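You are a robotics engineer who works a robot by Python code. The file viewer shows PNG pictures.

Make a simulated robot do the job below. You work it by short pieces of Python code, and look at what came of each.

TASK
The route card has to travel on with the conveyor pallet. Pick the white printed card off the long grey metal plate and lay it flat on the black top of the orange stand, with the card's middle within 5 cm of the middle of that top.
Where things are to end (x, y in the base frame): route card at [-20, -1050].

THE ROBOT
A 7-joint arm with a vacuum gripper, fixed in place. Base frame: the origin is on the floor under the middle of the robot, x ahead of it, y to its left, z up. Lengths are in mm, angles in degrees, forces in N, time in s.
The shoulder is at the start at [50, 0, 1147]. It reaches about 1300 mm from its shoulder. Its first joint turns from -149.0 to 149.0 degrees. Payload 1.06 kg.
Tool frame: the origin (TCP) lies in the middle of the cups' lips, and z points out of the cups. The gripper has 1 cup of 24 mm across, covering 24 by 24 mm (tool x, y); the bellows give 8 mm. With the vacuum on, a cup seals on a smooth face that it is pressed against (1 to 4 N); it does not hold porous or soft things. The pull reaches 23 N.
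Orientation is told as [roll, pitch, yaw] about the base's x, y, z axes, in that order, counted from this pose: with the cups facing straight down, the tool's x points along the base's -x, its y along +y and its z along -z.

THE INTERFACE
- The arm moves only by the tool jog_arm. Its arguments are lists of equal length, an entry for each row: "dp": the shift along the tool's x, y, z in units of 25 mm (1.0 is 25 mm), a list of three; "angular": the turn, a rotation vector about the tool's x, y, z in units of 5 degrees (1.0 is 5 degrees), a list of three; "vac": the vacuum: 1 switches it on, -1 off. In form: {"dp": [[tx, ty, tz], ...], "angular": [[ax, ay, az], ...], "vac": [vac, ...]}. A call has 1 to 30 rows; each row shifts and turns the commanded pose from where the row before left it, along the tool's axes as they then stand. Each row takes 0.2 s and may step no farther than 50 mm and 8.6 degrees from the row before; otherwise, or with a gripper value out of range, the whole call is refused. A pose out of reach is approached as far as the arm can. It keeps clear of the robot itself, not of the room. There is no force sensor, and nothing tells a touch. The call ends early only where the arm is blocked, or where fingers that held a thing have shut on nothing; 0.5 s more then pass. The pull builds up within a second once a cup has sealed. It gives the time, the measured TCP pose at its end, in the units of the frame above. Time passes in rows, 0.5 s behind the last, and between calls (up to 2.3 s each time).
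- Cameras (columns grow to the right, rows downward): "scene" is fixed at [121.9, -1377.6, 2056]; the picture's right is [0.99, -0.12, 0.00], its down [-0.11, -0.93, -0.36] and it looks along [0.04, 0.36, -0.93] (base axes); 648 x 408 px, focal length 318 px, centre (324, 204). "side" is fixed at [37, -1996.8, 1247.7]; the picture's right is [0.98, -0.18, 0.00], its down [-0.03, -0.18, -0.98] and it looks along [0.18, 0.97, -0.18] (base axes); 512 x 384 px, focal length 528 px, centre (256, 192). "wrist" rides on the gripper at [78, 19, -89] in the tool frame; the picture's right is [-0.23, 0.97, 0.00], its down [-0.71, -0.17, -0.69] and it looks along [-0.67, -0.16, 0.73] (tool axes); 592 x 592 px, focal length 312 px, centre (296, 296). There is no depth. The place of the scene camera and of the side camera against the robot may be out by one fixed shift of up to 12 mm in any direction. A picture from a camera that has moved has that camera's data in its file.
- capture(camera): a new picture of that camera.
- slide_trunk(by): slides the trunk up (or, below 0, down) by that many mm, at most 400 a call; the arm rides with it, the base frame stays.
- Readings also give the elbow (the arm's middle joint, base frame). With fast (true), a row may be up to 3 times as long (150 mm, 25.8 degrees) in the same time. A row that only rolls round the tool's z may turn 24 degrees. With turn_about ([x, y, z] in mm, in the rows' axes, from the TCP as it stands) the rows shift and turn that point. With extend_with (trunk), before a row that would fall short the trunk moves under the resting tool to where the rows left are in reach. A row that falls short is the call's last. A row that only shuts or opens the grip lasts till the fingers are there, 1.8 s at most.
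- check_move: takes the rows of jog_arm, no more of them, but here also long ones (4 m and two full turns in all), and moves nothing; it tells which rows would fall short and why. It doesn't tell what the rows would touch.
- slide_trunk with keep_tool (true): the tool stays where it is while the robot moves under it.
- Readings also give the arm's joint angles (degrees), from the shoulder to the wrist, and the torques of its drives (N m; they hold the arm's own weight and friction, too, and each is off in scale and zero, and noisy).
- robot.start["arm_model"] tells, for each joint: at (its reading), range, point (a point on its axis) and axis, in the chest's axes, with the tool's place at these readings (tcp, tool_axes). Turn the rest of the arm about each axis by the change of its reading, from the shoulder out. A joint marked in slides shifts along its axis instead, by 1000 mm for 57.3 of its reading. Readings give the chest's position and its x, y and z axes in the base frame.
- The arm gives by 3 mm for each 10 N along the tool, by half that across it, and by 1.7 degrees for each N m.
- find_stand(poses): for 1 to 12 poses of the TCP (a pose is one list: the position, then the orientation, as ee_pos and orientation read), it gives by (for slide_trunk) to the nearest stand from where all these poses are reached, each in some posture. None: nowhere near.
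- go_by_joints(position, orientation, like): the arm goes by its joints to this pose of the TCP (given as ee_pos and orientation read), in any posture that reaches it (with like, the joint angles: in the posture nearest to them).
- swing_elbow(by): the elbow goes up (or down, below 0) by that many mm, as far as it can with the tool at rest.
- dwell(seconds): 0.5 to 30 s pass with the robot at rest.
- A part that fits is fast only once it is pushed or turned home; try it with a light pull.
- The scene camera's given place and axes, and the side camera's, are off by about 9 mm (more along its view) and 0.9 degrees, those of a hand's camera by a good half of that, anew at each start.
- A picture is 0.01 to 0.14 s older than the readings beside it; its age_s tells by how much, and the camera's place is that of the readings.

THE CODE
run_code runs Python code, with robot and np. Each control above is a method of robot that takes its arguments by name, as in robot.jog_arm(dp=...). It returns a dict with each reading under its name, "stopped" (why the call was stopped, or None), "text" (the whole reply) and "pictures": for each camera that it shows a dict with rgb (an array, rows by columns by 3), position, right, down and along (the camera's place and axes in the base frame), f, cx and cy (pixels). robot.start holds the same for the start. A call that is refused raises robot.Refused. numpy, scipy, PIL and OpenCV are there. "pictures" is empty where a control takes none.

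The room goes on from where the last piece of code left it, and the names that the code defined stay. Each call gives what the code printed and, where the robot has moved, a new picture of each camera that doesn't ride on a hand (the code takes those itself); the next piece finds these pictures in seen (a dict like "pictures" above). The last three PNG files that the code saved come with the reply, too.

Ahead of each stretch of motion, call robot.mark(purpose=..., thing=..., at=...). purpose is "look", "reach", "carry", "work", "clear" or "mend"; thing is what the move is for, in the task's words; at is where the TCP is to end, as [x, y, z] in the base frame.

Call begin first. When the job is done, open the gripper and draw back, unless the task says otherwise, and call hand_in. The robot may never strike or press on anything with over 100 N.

Request:
begin()

```text
The code runs in /workdir/runs/start0.
t: 0.0
ee_pos: [152.6, -661.3, 1272.2]
orientation: [-0.2, 0.1, 0.0]
joint angles: [81.2, 115.4, 7.4, 7.4, 0.0, -115.2, -81.2]
joint torques: [0.74, 19.75, 15.67, 10.8, -0.12, -0.08, -0.13]
elbow: [141.2, -571.8, 1421.9]
trunk travel left (down, up): [-642.0, 68.0]
chest position: [0.4, 0.7, 1147.4]
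chest axes: [[1.0, 0.0004, 0.0], [-0.0004, 1.0, 0.0001], [0.0, -0.0001, 1.0]]
at 0 s; pictures: scene, side
```

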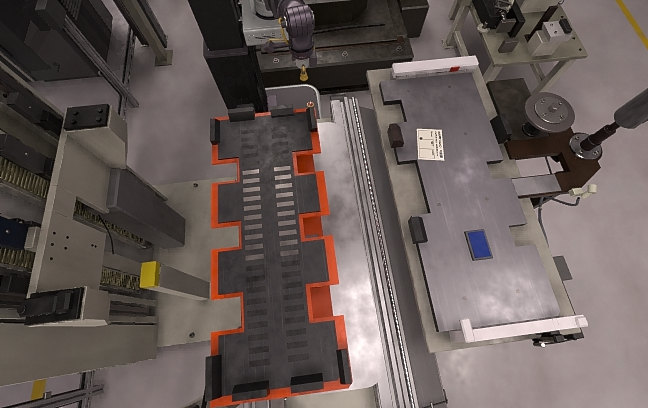

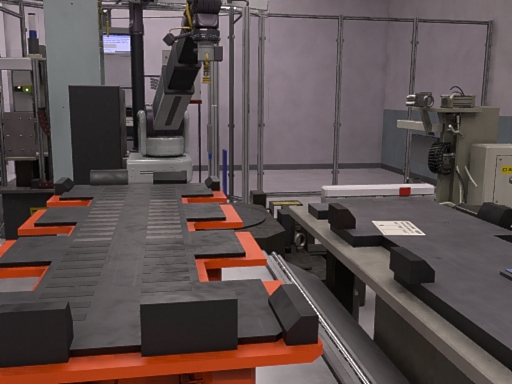

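```python
from PIL import Image
import cv2
print(robot.start.keys())
print(robot.start['arm_model'])
P=robot.start['pictures']
for k,v in P.items():
    print(k,{a:b for a,b in v.items() if a!='rgb'})
w=robot.capture(camera='wrist')
print(w['text'])
W=w['pictures']['wrist']
print({a:b for a,b in W.items() if a!='rgb'})
Image.fromarray(W['rgb']).save('w0.png')
Image.fromarray(P['scene']['rgb']).resize((1944,1224),Image.BICUBIC).save('sc.png')
Image.fromarray(P['side']['rgb']).resize((1536,1152),Image.BICUBIC).save('sd.png')
```

```text
dict_keys(['stopped', 'text', 't', 'ee_pos', 'orientation', 'joint angles', 'joint torques', 'elbow', 'trunk travel left (down, up)', 'chest position', 'chest axes', 'pictures', 'arm_model'])
{'at': [81.19, 115.37, 7.45, 7.45, 0.0, -115.17, -81.21], 'range': [[-147.0, 147.0], [38.0, 138.0], [0.0, 18.0], [0.0, 18.0], [-164.0, 164.0], [-115.0, 115.0], [-172.0, 172.0]], 'point': [[50.0, 0.1, -129.9], [50.0, 0.1, 0.1], [117.9, -437.4, 210.1], [138.6, -571.3, 274.4], [138.6, -571.3, 274.4], [152.5, -660.6, 317.2], [152.5, -660.9, 252.2]], 'axis': [[0.0, -0.0001, -1.0], [-0.9882, -0.1532, 0.0], [0.1384, -0.8928, 0.4286], [0.1384, -0.8928, 0.4286], [0.1384, -0.8928, 0.4286], [-0.9882, -0.1532, 0.0001], [0.0005, -0.0036, -1.0]], 'slides': [False, False, True, True, False, False, False], 'tcp': [152.6, -661.3, 124.2], 'tool_axes': [[-1.0, -0.0004, -0.0005], [-0.0004, 1.0, -0.0036], [0.0005, -0.0036, -1.0]]}
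scene {'position': array([  121.9, -1377.6,  2056. ]), 'right': array([ 0.9933, -0.1153,  0.    ]), 'down': array([-0.1074, -0.9253, -0.3638]), 'along': array([ 0.0419,  0.3614, -0.9315]), 'f': 318.2, 'cx': 324.0, 'cy': 204.0, 'age_s': 0.121}
wrist {'position': array([  74.8, -643.6, 1361.5]), 'right': array([ 0.235,  0.972, -0.005]), 'down': array([ 0.7088, -0.1679,  0.6852]), 'along': array([ 0.6651, -0.1645, -0.7284]), 'f': 312.1, 'cx': 296.0, 'cy': 296.0, 'age_s': 0.107}
side {'position': array([   37. , -1996.8,  1247.7]), 'right': array([ 0.9838, -0.1794,  0.    ]), 'down': array([-0.033 , -0.1812, -0.9829]), 'along': array([ 0.1764,  0.9669, -0.1842]), 'f': 527.5, 'cx': 256.0, 'cy': 192.0, 'age_s': 0.114}
taken
{'position': array([  74.8, -643.6, 1361.5]), 'right': array([ 0.235,  0.972, -0.005]), 'down': array([ 0.7088, -0.1679,  0.6852]), 'along': array([ 0.6651, -0.1645, -0.7284]), 'f': 312.1, 'cx': 296.0, 'cy': 296.0, 'age_s': 0.107}
at 0 s; pictures: w0.png, sc.png, sd.png
```

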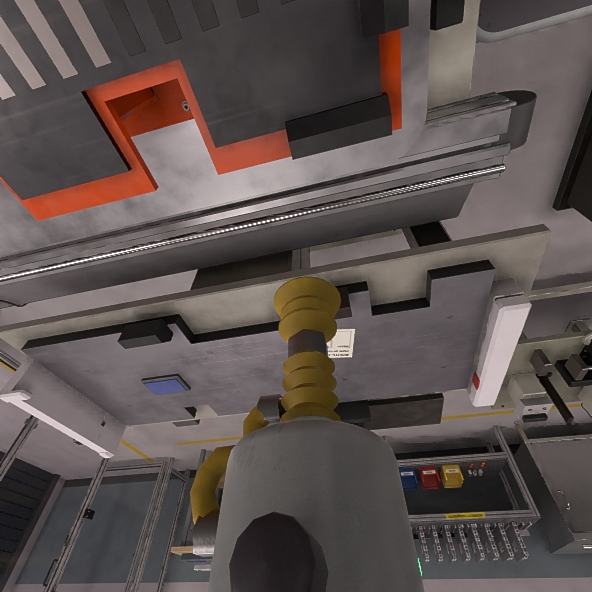

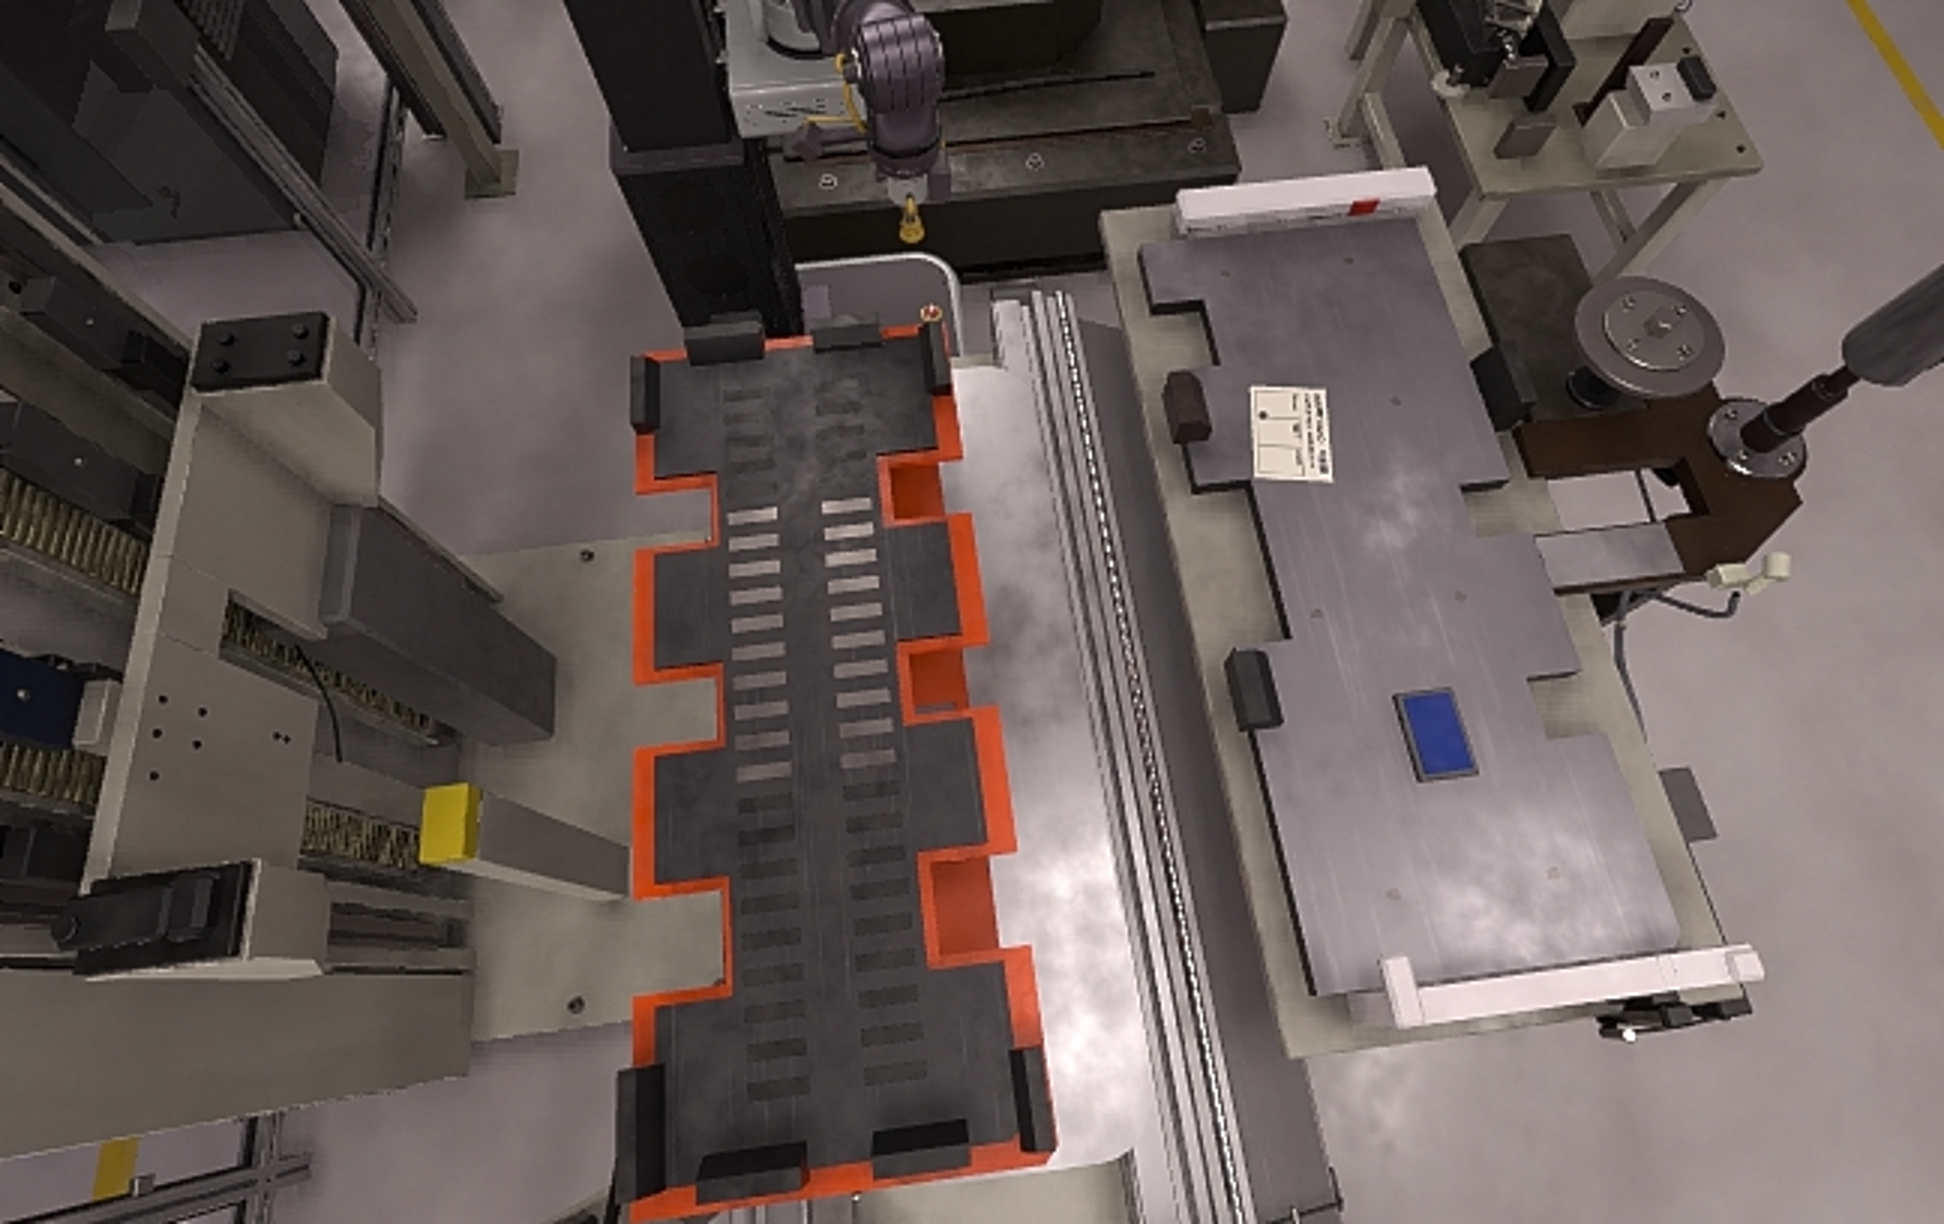

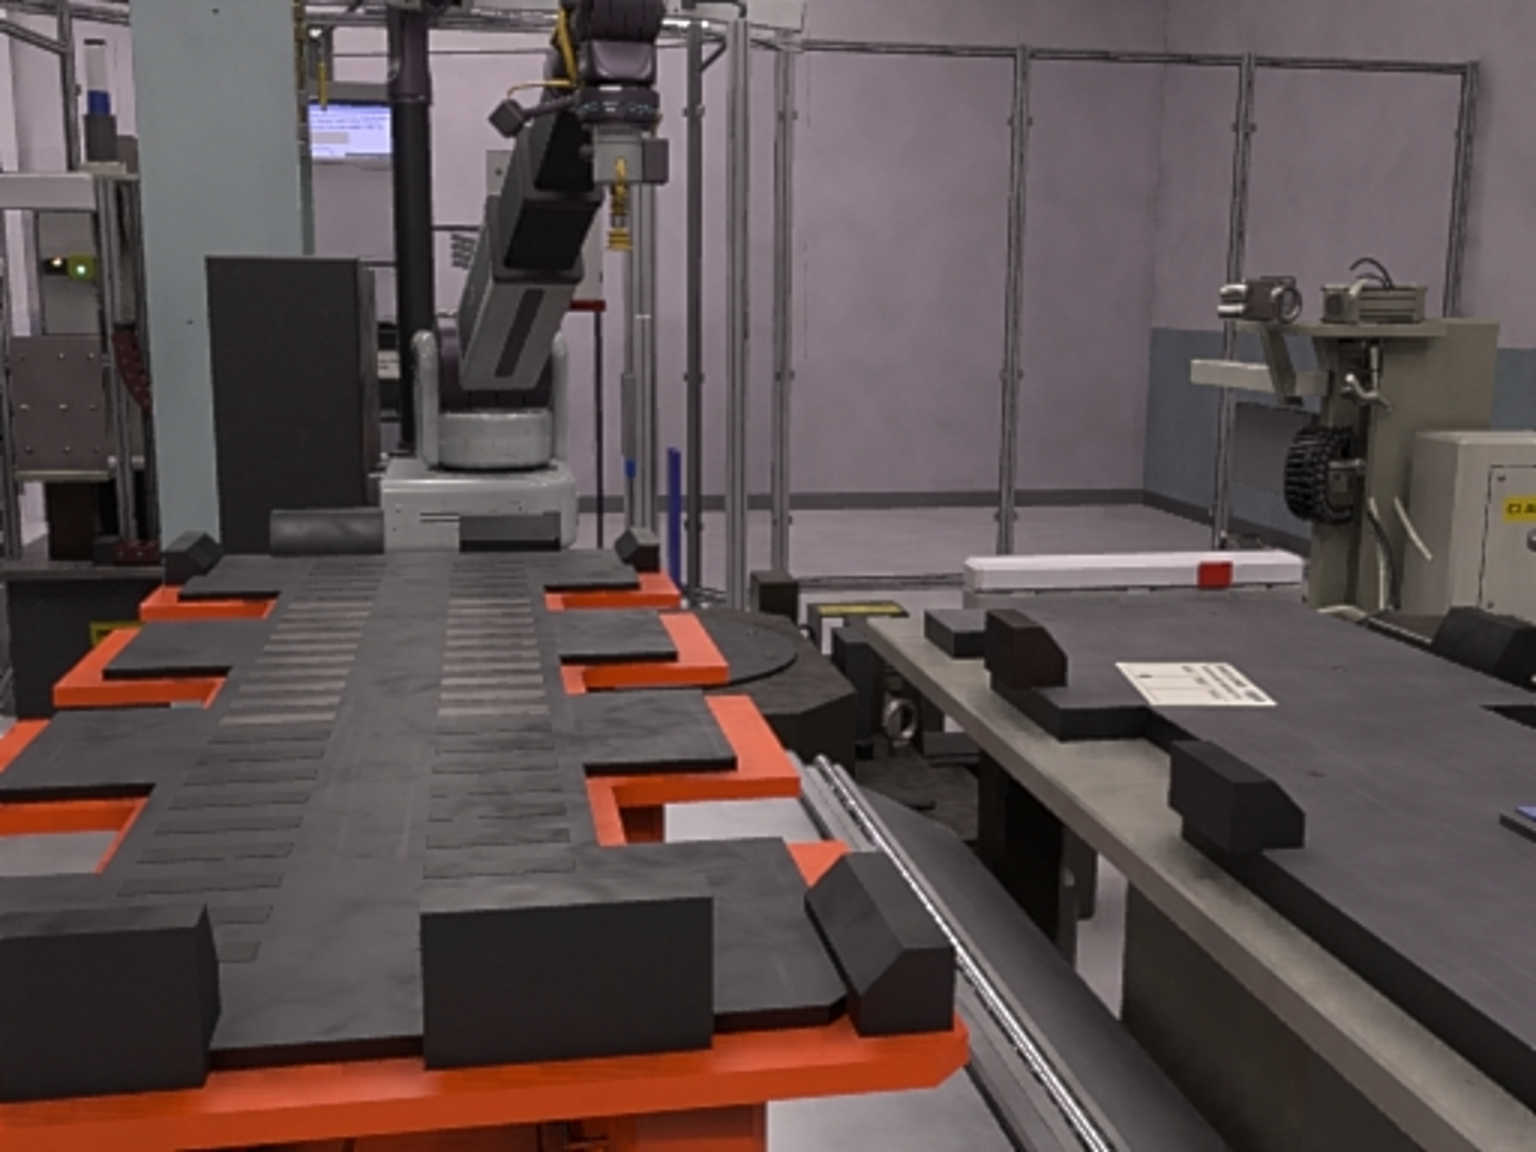

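```python
def crop(p,box,s,name):
    im=Image.fromarray(p['rgb']).crop(box); im=im.resize((im.width*s,im.height*s),Image.BICUBIC); im.save(name)
def ray(p,u,v):
    d=np.array(p['along'])+np.array(p['right'])*(u-p['cx'])/p['f']+np.array(p['down'])*(v-p['cy'])/p['f']
    return np.array(p['position'],float),d/np.linalg.norm(d)
def tri(*obs):
    A=np.zeros((3,3));b=np.zeros(3);R=[ray(*o) for o in obs]
    for o,d in R:
        M=np.eye(3)-np.outer(d,d);A+=M;b+=M@o
    x=np.linalg.solve(A,b)
    return x.round(1),[round(float(np.linalg.norm(np.cross(x-o,d))),1) for o,d in R]
def proj(p,x):
    d=np.array(x)-p['position'];z=d@p['along']
    return np.array([p['cx']+p['f']*(d@p['right'])/z,p['cy']+p['f']*(d@p['down'])/z])
def onz(p,u,v,z):
    o,d=ray(p,u,v);return o+d*(z-o[2])/d[2]
SC,SD=P['scene'],P['side']
crop(SC,(380,110,470,180),14,'a.png')
crop(SD,(320,190,440,260),12,'b.png')
crop(W,(300,270,420,370),12,'c.png')
print(proj(SC,robot.start['ee_pos']),proj(SD,robot.start['ee_pos']),proj(W,robot.start['ee_pos']))
```

```text
[307.26041667  81.59248533] [205.20958905  83.08858549] [299.97638739 287.99067297]
at 0 s; pictures: a.png, b.png, c.png
```

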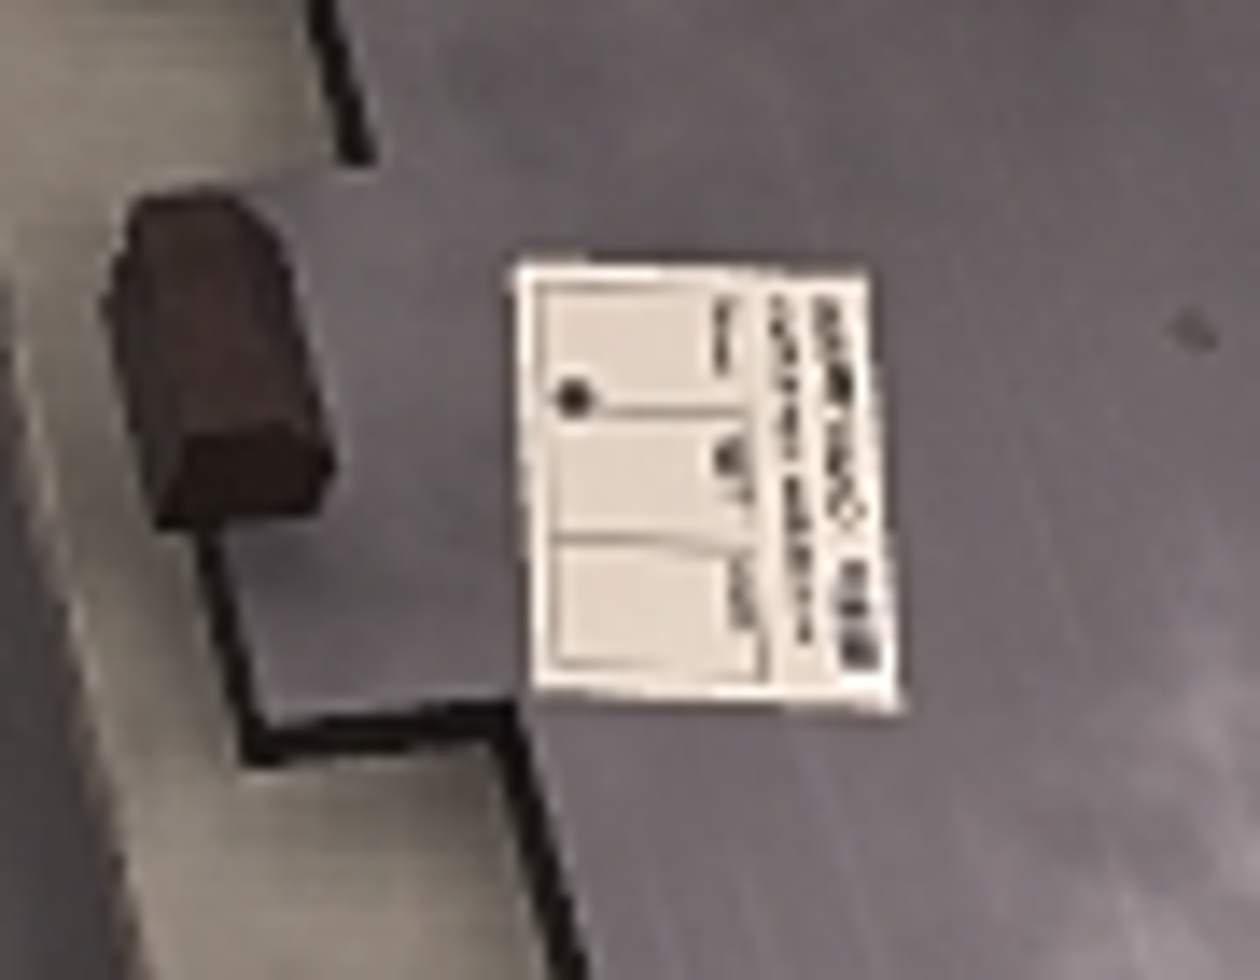

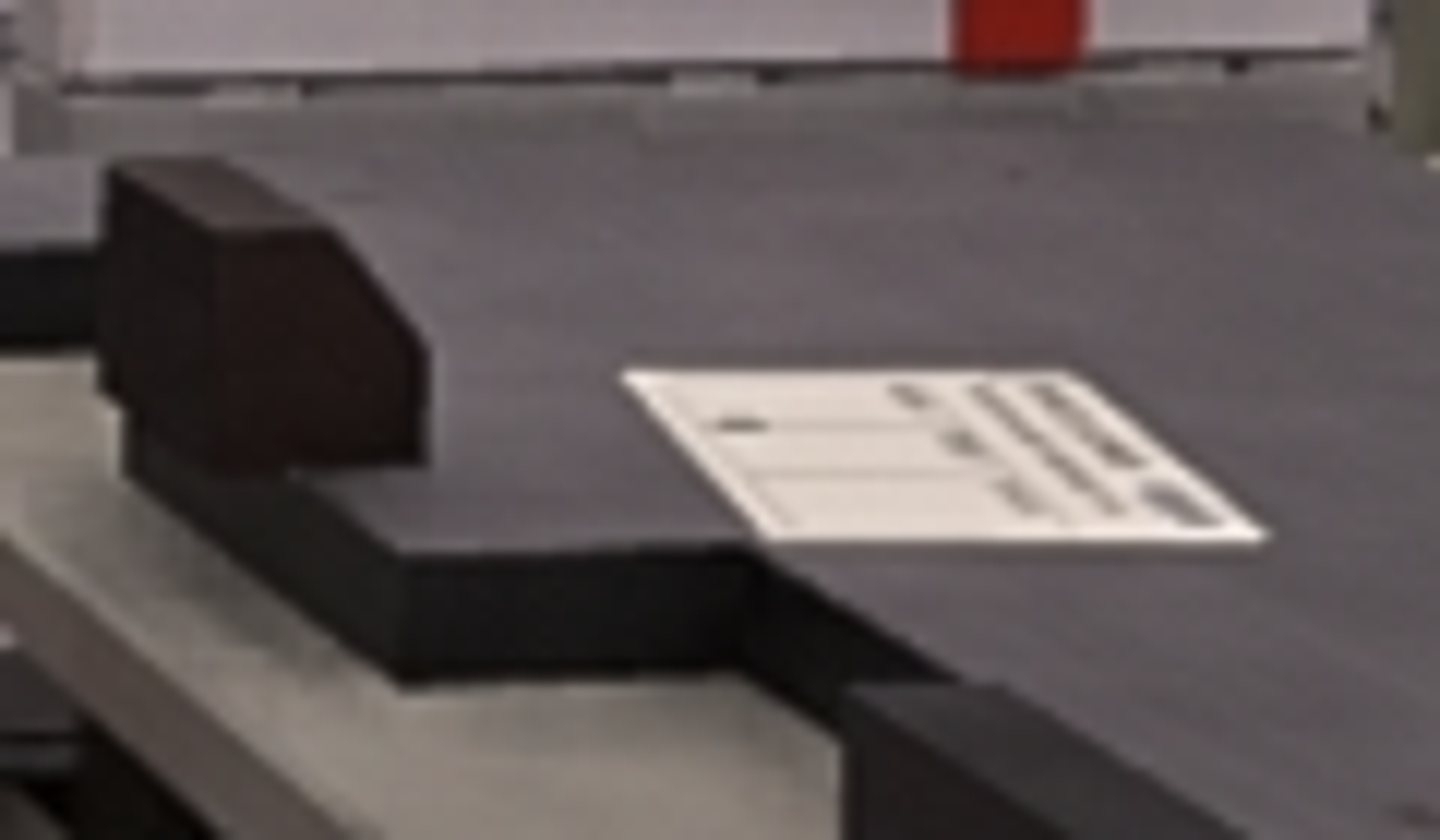

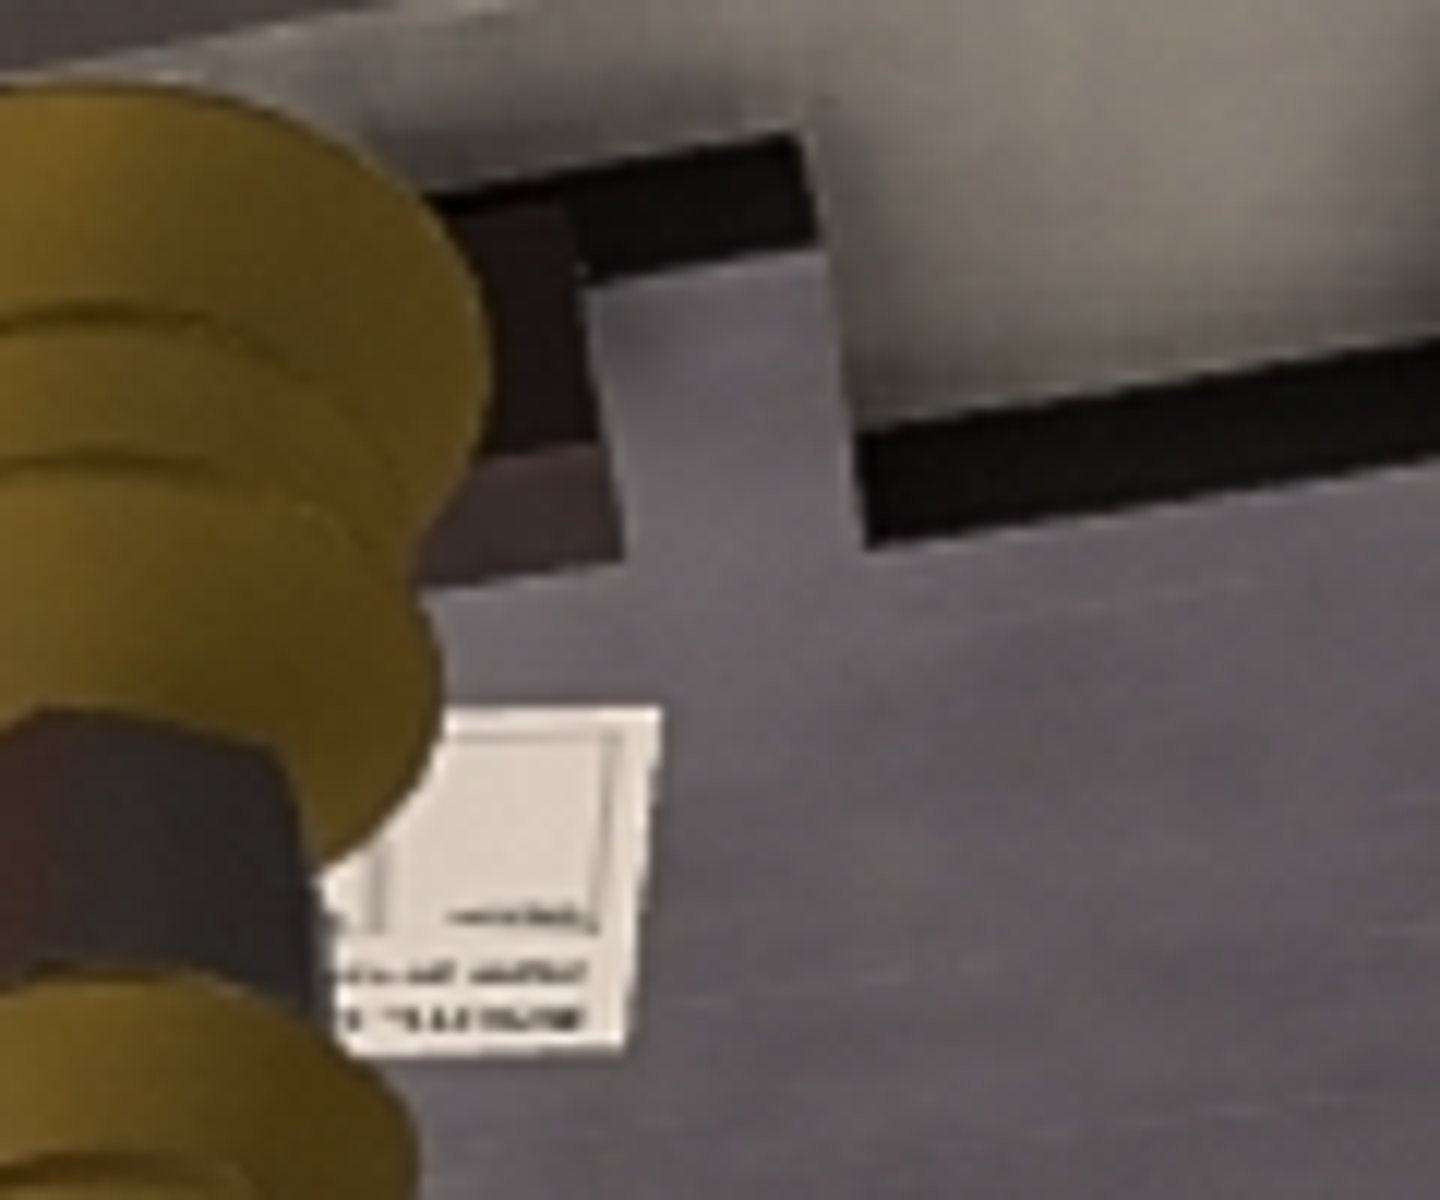

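```python
sc=[(380+x/14,110+y/14) for x,y in [(510,262),(868,272),(902,715),(533,692)]]
sd=[(320+x/12,190+y/12) for x,y in [(615,370),(1070,369),(1275,541),(765,541)]]
wr=[(300+x/12,270+y/12) for x,y in [(664,706),(624,1051)]]
for i in range(4):
    print(i,tri((SC,*sc[i]),(SD,*sd[i])))
    if i<2: print('  w',tri((SC,*sc[i]),(W,*wr[i])),tri((SD,*sd[i]),(W,*wr[i])),tri((SC,*sc[i]),(SD,*sd[i]),(W,*wr[i])))
# stand features
for a,b in [((936,447),(638,583)),((958,632),(676,652)),((986,842),(736,759)),((657,668),(103,671)),((657,478),(180,594))]:
    print(tri((SC,a[0]/3,a[1]/3),(SD,b[0]/3,b[1]/3)))
print(tri((SC,936/3,447/3),(W,216,147)),tri((SD,638/3,583/3),(W,216,147)))
crop(SC,(195,55,355,235),8,'a.png')
crop(SD,(130,40,290,300),6,'b.png')
crop(W,(0,0,440,240),4,'c.png')
```

```text
0 (array([ 615.3, -625.5,  892. ]), [3.5, 3.5])
  w (array([ 600.5, -642.3,  920.3]), [0.7, 0.7]) (array([ 616.1, -641.4,  900.5]), [5.7, 5.7]) (array([ 611.9, -638.2,  902.7]), [7.8, 7.0, 7.6])
1 (array([ 723.7, -641.3,  891.3]), [2.5, 2.5])
  w (array([ 705.3, -660.2,  920.4]), [1.1, 1.1]) (array([ 720.1, -660.9,  901.5]), [6.1, 6.1]) (array([ 717.3, -656.6,  903.5]), [8.1, 7.7, 7.6])
2 (array([ 694.7, -794.5,  891.8]), [2.5, 2.5])
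3 (array([ 588.3, -774.2,  891.6]), [2.8, 2.8])
(array([ 154.3, -743.3, 1007. ]), [4.6, 4.6])
(array([ 154.2, -994.8, 1008.5]), [4.4, 4.4])
(array([  156.2, -1237.6,  1009.7]), [2.9, 2.9])
(array([-196. , -999.6, 1012.9]), [1.9, 1.9])
(array([-195.5, -750. , 1012.2]), [3.5, 3.5])
(array([ 154.5, -751.3, 1024.2]), [5.5, 5.5]) (array([ 160.7, -754.5, 1009.6]), [2.9, 2.9])
at 0 s; pictures: a.png, b.png, c.png
```

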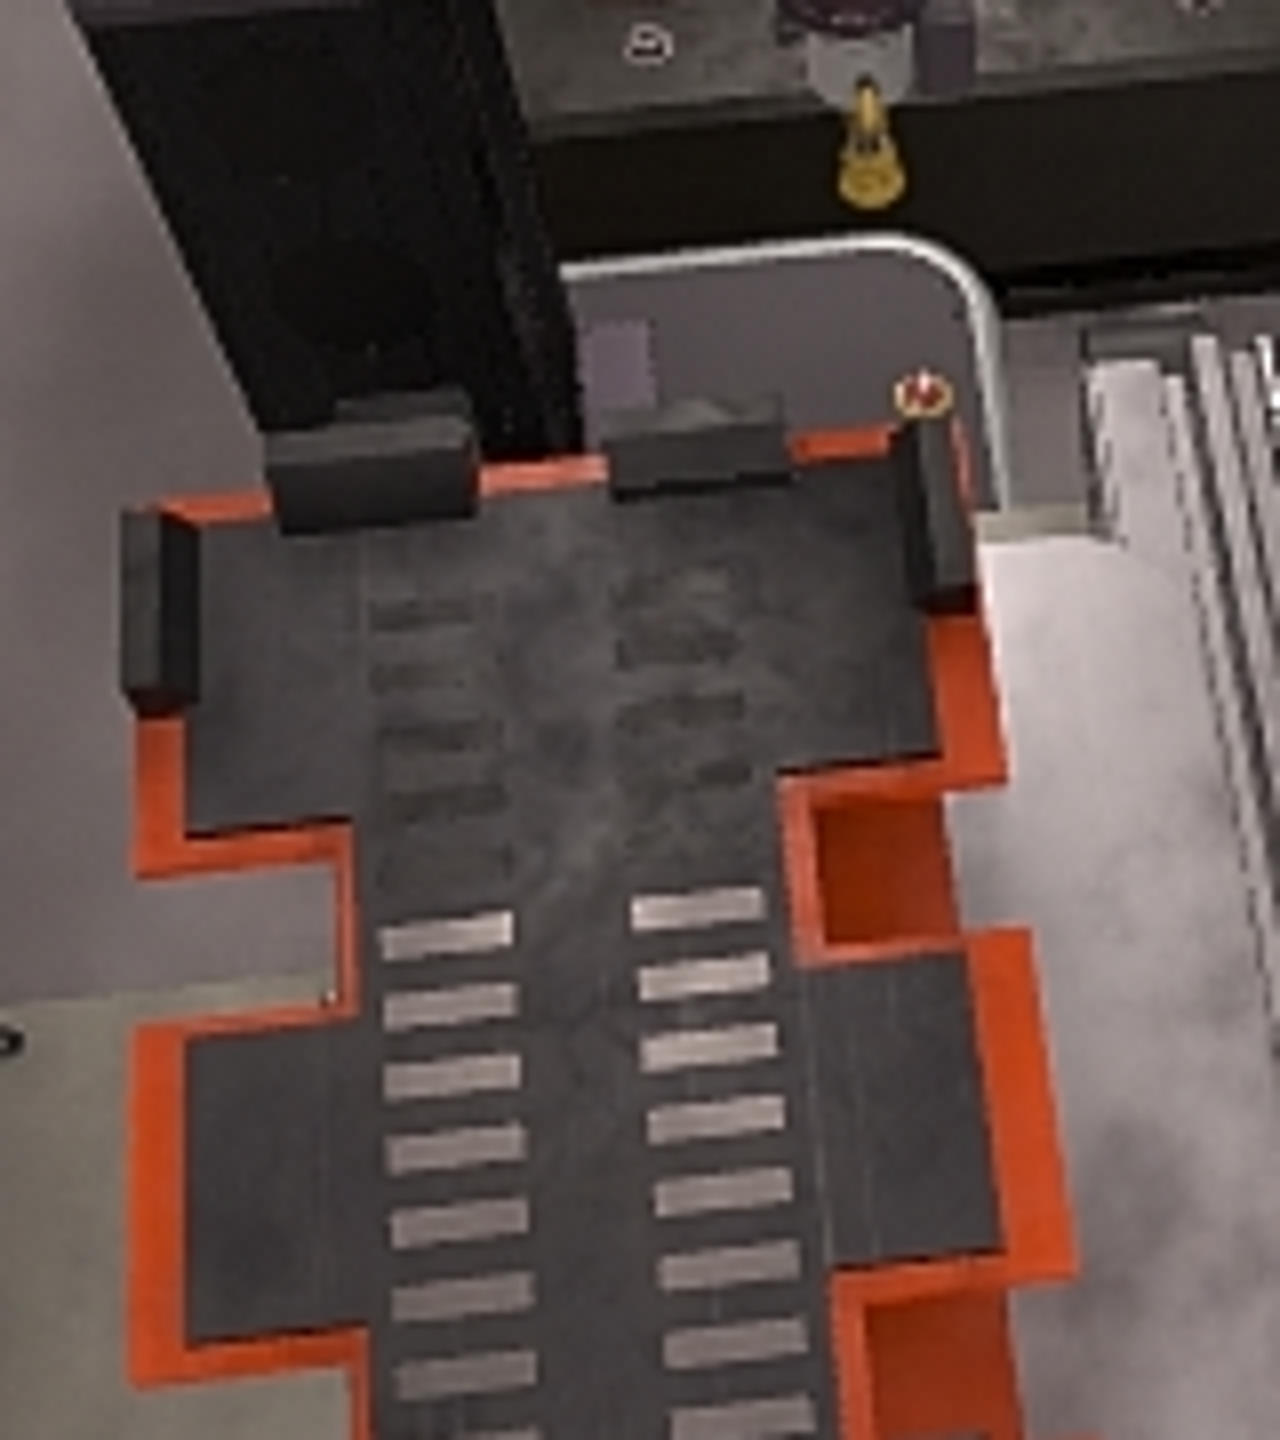

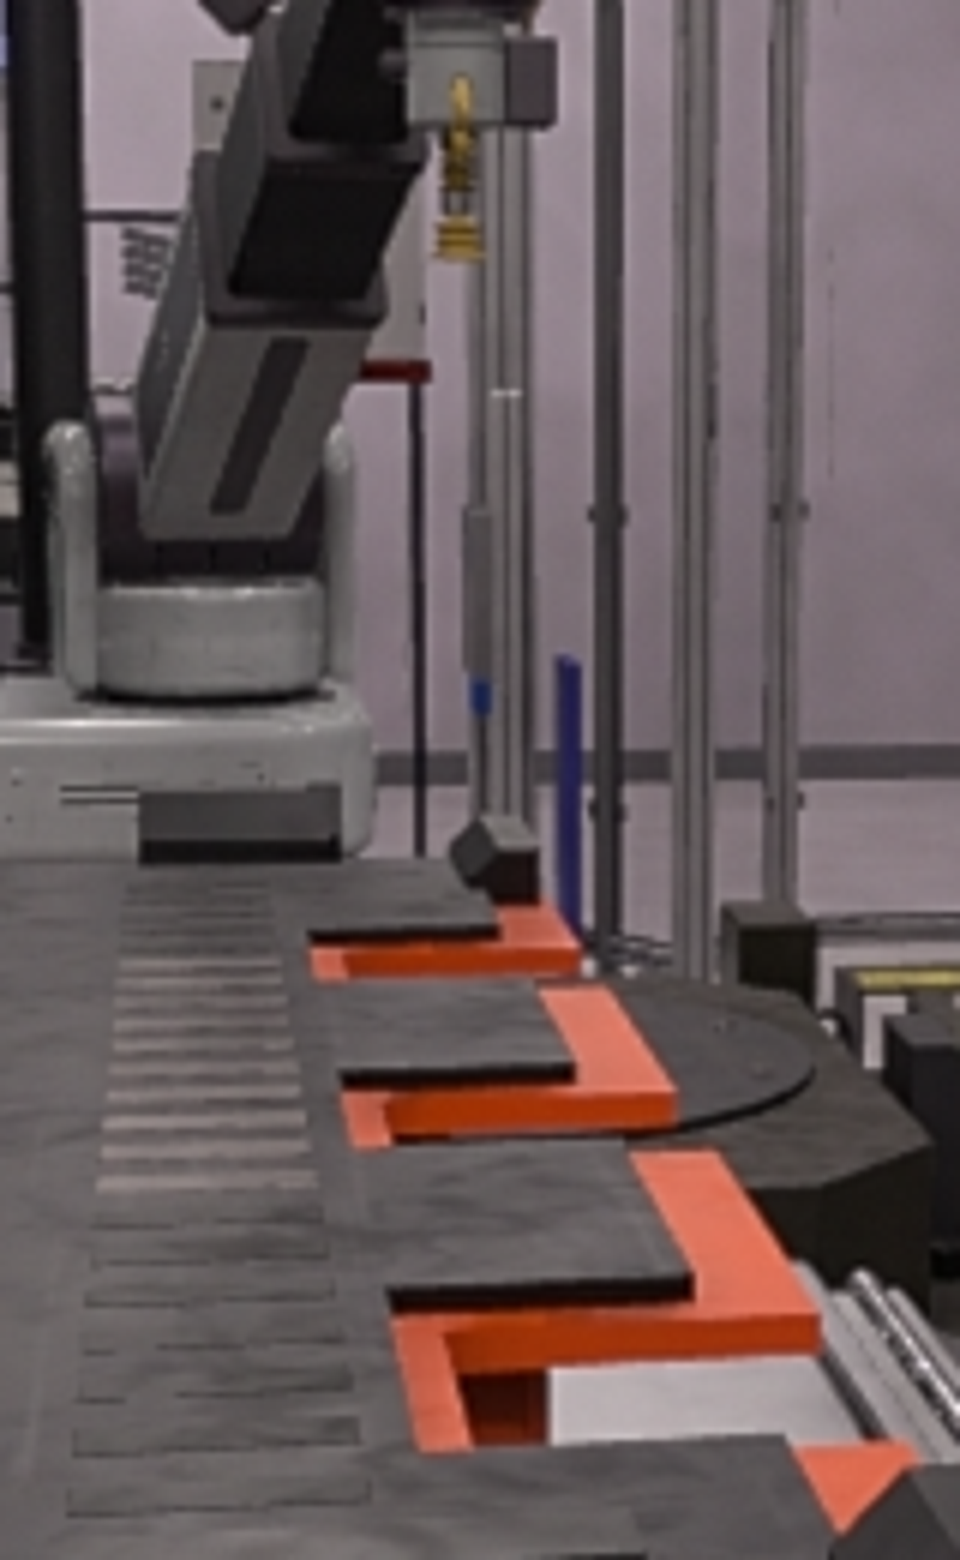

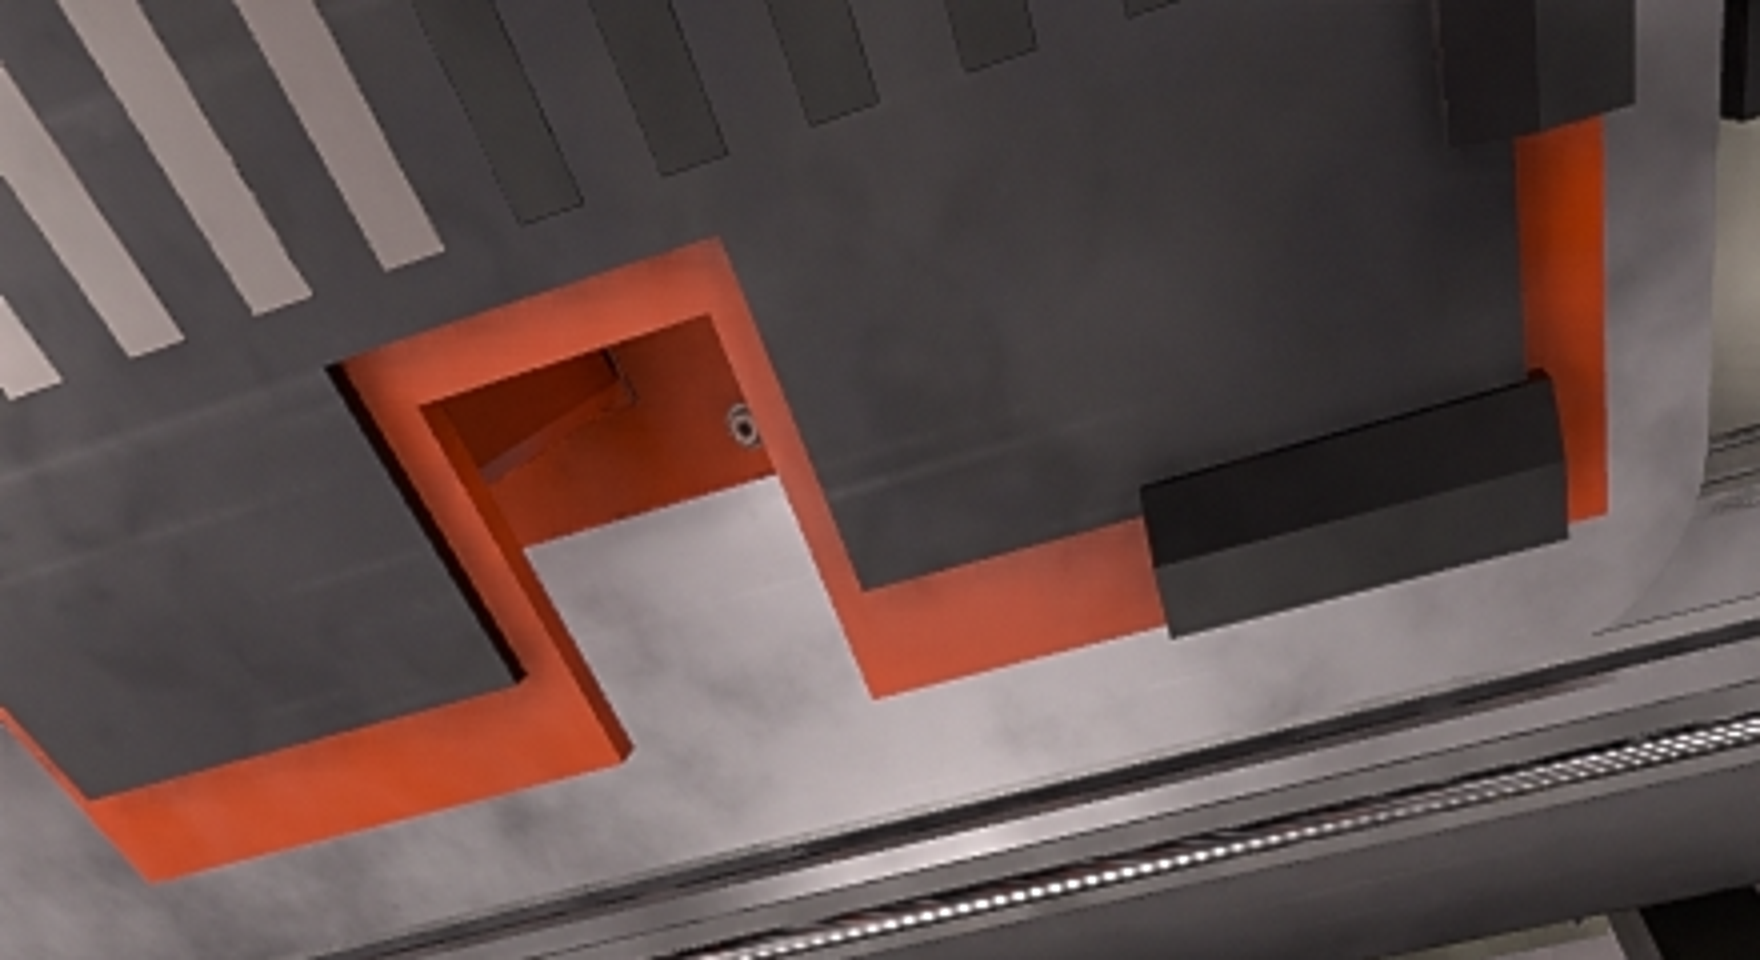

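```python
from scipy.spatial.transform import Rotation as Rot
from scipy.optimize import least_squares
R0=np.diag([-1.,1,-1])
def Rtool(o): return Rot.from_euler('xyz',o,degrees=True).as_matrix()@R0
views={'sc':(SC,'sc',np.eye(3)),'sd':(SD,'sd',np.eye(3)),'w0':(W,'w',Rtool(robot.start['orientation']))}
obs=[]
for i in range(4): obs+= [('sc',f'c{i}',*sc[i],.4),('sd',f'c{i}',*sd[i],.5)]
for i in range(2): obs+= [('w0',f'c{i}',*wr[i],.5)]
A=lambda x,y:(195+x/8,55+y/8); B=lambda x,y:(130+x/6,40+y/6); C=lambda x,y:(x/4,y/4)
for n,a,b,c in [('s0',(940,750),(498,926),(863,590)),('s1',(778,771),(308,932),(719,236)),('s2',(1007,780),(581,947),(876,699)),('s3',(1003,1248),(574,1064),(91,800)),('s4',(1078,1275),(677,1090),(153,884)),('s5',(965,950),(535,981),(517,682)),('s6',(1030,928),(609,986),(625,761)),('s7',(833,1268),(341,1071),None)]:
    obs+=[('sc',n,*A(*a),.5),('sd',n,*B(*b),.5)]
    if c: obs+=[('w0',n,*C(*c),.5)]
obs+=[('sc','t0',*A(872,181),.7),('sd','t0',*B(459,259),.5)]
known={'t0':np.array(robot.start['ee_pos'])}
def adj(vn,par):
    p,k,Rt=views[vn]; i={'sc':0,'sd':6,'w':12}[k]
    dR=Rot.from_rotvec(Rt@np.radians(par[i+3:i+6])).as_matrix()
    q=dict(p);q['position']=p['position']+Rt@par[i:i+3]
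    for a in('right','down','along'): q[a]=dR@p[a]
    return q
def BA(extra=None):
    names=sorted({o[1] for o in obs}-set(known))
    x0=np.concatenate([np.zeros(18)]+[tri(*[(views[o[0]][0],o[2],o[3]) for o in obs if o[1]==n])[0] for n in names])
    sig=np.array([9]*3+[.6]*3+[9]*3+[.6]*3+[3]*3+[.35]*3)
    def f(x):
        pts={n:x[18+3*i:21+3*i] for i,n in enumerate(names)};pts.update(known)
        cams={v:adj(v,x) for v in views}
        r=[x[:18]/sig]+[(proj(cams[v],pts[n])-[u,w_])/s for v,n,u,w_,s in obs]
        r.append(np.array([pts[f'c{i}'][2]-pts['c0'][2] for i in(1,2,3)])/.5)
        r.append(np.array([pts[n][2]-pts['s0'][2] for n in('s1','s3','s5','s7')])/.5)
        if extra: r.append(extra(x,pts,cams))
        return np.concatenate(r)
    s=least_squares(f,x0)
    sd_=np.sqrt(np.diag(np.linalg.inv(s.jac.T@s.jac)))
    print('cost',2*s.cost,'dof',len(s.fun)-len(x0));print(s.x[:18].round(2).reshape(3,6))
    for i,n in enumerate(names): print(n,s.x[18+3*i:21+3*i].round(1),sd_[18+3*i:21+3*i].round(1))
    return s.x[:18],{n:s.x[18+3*i:21+3*i] for i,n in enumerate(names)}
par,pts=BA()
cc=np.mean([pts[f'c{i}'] for i in range(4)],0);print(cc,[np.linalg.norm(pts[f'c{i}']-pts[f'c{(i+1)%4}']) for i in range(4)])
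def bez(ctrl,n):
    from math import comb
    ctrl=np.array(ctrl,float);k=len(ctrl)-1;t=np.linspace(0,1,600)[:,None]
    c=sum(comb(k,i)*t**i*(1-t)**(k-i)*ctrl[i] for i in range(k+1))
    s=np.r_[0,np.cumsum(np.linalg.norm(np.diff(c,axis=0),axis=1))]
    v=np.minimum(np.minimum(np.arange(n)+.6,n-np.arange(n)-.4),3.);u=np.cumsum(v)/v.sum()*s[-1]
    return np.stack([np.interp(u,s,c[:,j]) for j in range(3)],1)
def rows(p0,o0,path,o1,vac):
    Ra,Rb=Rtool(o0),Rtool(o1);n=len(path)
    rv=Rot.from_matrix(Ra.T@Rb).as_rotvec()/n;dp=[];p=np.array(p0,float);R=Ra
    for q in path:
        dp.append((R.T@(q-p)/25).tolist());p=np.array(q,float);R=R@Rot.from_rotvec(rv).as_matrix()
    return dict(dp=dp,angular=[(np.degrees(rv)/5).tolist()]*n,vac=[vac]*n if np.isscalar(vac) else list(vac))
p0=np.array(robot.start['ee_pos']);hover=cc+[0,0,110]
r1=rows(p0,robot.start['orientation'],bez([p0,[hover[0]-40,hover[1]+4,1220],hover],17),[0,0,0],-1)
print(np.linalg.norm(r1['dp'],axis=1)*25)
print(robot.check_move(**r1)['text'])
print(robot.find_stand(poses=[list(cc)+[0,0,0],[-20,-1050,1010,0,0,0],[-20,-1050,1150,0,0,0]])['text'])
```

```text
cost 24.896677382487063 dof 41
[[ 4.75 -0.19 -9.3  -0.24  0.02 -0.32]
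 [ 2.03 -6.34 -4.04  0.14 -0.54  0.23]
 [ 1.16 -1.24  2.45  0.03  0.37  0.17]]
c0 [ 611.9 -645.3  901.6] [3.6 3.8 3.8]
c1 [ 716.8 -664.2  901.8] [4.2 4.1 3.9]
c2 [ 689.5 -812.7  901.6] [4.2 4.1 3.9]
c3 [ 584.6 -792.8  901.5] [3.6 3.9 3.8]
s0 [ 159.6 -756.3 1008.7] [1.8 2.5 2.2]
s1 [  82.2 -757.2 1008.6] [1.7 2.4 2.2]
s2 [ 190.3 -767.6 1000.7] [1.8 2.5 2.3]
s3 [  160.1 -1005.4  1009. ] [2.1 3.1 2.2]
s4 [  190.9 -1017.4  1001.9] [2.2 3.1 2.4]
s5 [ 160.1 -861.  1008.4] [1.9 2.6 2.2]
s6 [ 190.2 -847.9 1001.2] [1.9 2.6 2.3]
s7 [   84.2 -1004.6  1008.8] [2.2 3.3 2.2]
[ 650.70720919 -728.76550603  901.61895157] [np.float64(106.66420108883678), np.float64(150.96897398055373), np.float64(106.71722674199599), np.float64(149.96436249491836)]
[ 8.47735695 22.6061819  36.73463532 42.3856273  42.38523297 42.38465643
 42.38379031 42.38243839 42.38025183 42.37660463 42.37037684 42.35976612
 42.34284386 42.3210265  36.68226311 22.59378765  8.47673765]
every row is in reach
by: None
at 0 s; pictures: scene, side
```

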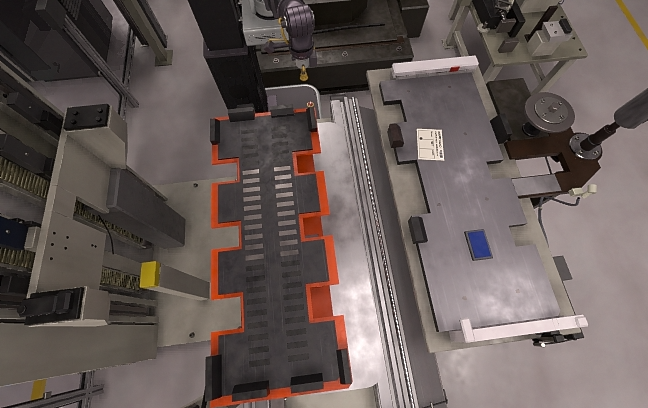

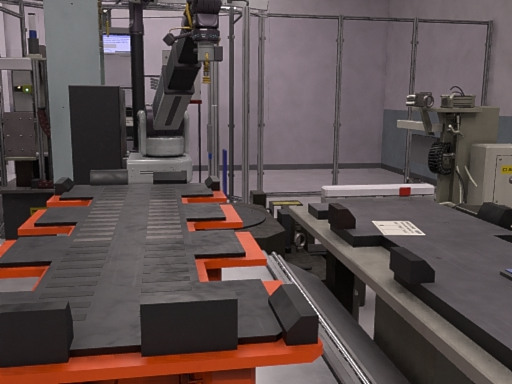

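```python
for q in [list(cc),[-20,-1050,1010],[-20,-1050,1060],[-20,-1050,1150],[-20,-1030,1010]]:
    print(q,robot.find_stand(poses=[list(map(float,q))+[0,0,0]])['text'])
path=[hover,cc-[0,0,5],cc+[0,0,190],[-20,-1050,1090],[-20,-1050,1003],[-20,-1050,1100],[-10,-980,1180]]
print(robot.check_move(**rows(p0,robot.start['orientation'],np.array(path),[0,0,0],-1))['text'])
S=adj('sc',par)
for u,v in [(660,365),(918,338),(666,1185),(1020,1140),(770,353),(835,1166)]: print(onz(S,u/3,v/3,1009).round())
```

```text
[np.float64(650.7072091914112), np.float64(-728.7655060279777), np.float64(901.6189515679683)] by: 0.0
[-20, -1050, 1010] by: None
[-20, -1050, 1060] by: None
[-20, -1050, 1150] by: None
[-20, -1030, 1010] by: 0.0
every row is in reach
[-184. -592. 1009.]
[ 151. -590. 1009.]
[ -182. -1522.  1009.]
[  155. -1525.  1009.]
[ -42. -590. 1009.]
[  -23. -1526.  1009.]
at 0 s; pictures: scene, side
```

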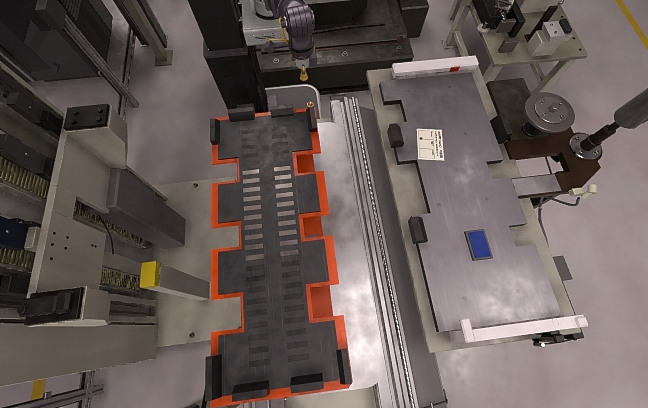

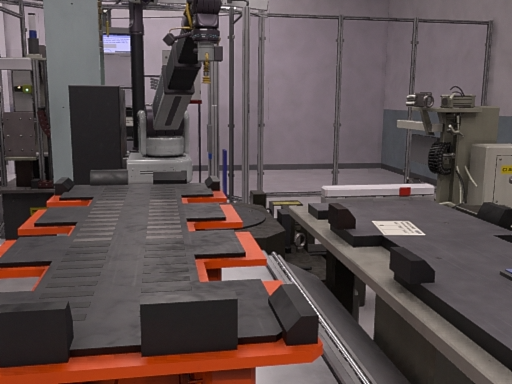

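```python
robot.mark(purpose='reach',thing='route card',at=[float(x) for x in cc.round(1)])
m1=robot.jog_arm(**r1);print(m1['text'])
W1=robot.capture(camera='wrist')['pictures']['wrist']
crop(W1,(0,0,592,592),2,'w1.png')
```

```text
t: 3.9
ee_pos: [651.2, -728.8, 1012.8]
orientation: [-0.2, 0.1, 0.0]
joint angles: [50.4, 93.5, 13.4, 13.4, -0.1, -93.3, -50.4]
joint torques: [0.64, 27.7, 2.57, 1.19, -0.09, -0.03, -0.12]
elbow: [588.3, -652.0, 1198.8]
joints allow a turn about the tool's z of: [220.0, -120.0]
trunk travel left (down, up): [-642.0, 68.0]
chest position: [0.5, 0.7, 1147.4]
chest axes: [[1.0, 0.0, -0.0001], [0.0, 1.0, 0.0001], [0.0001, -0.0001, 1.0]]
at 4 s; pictures: scene, side, w1.png
```

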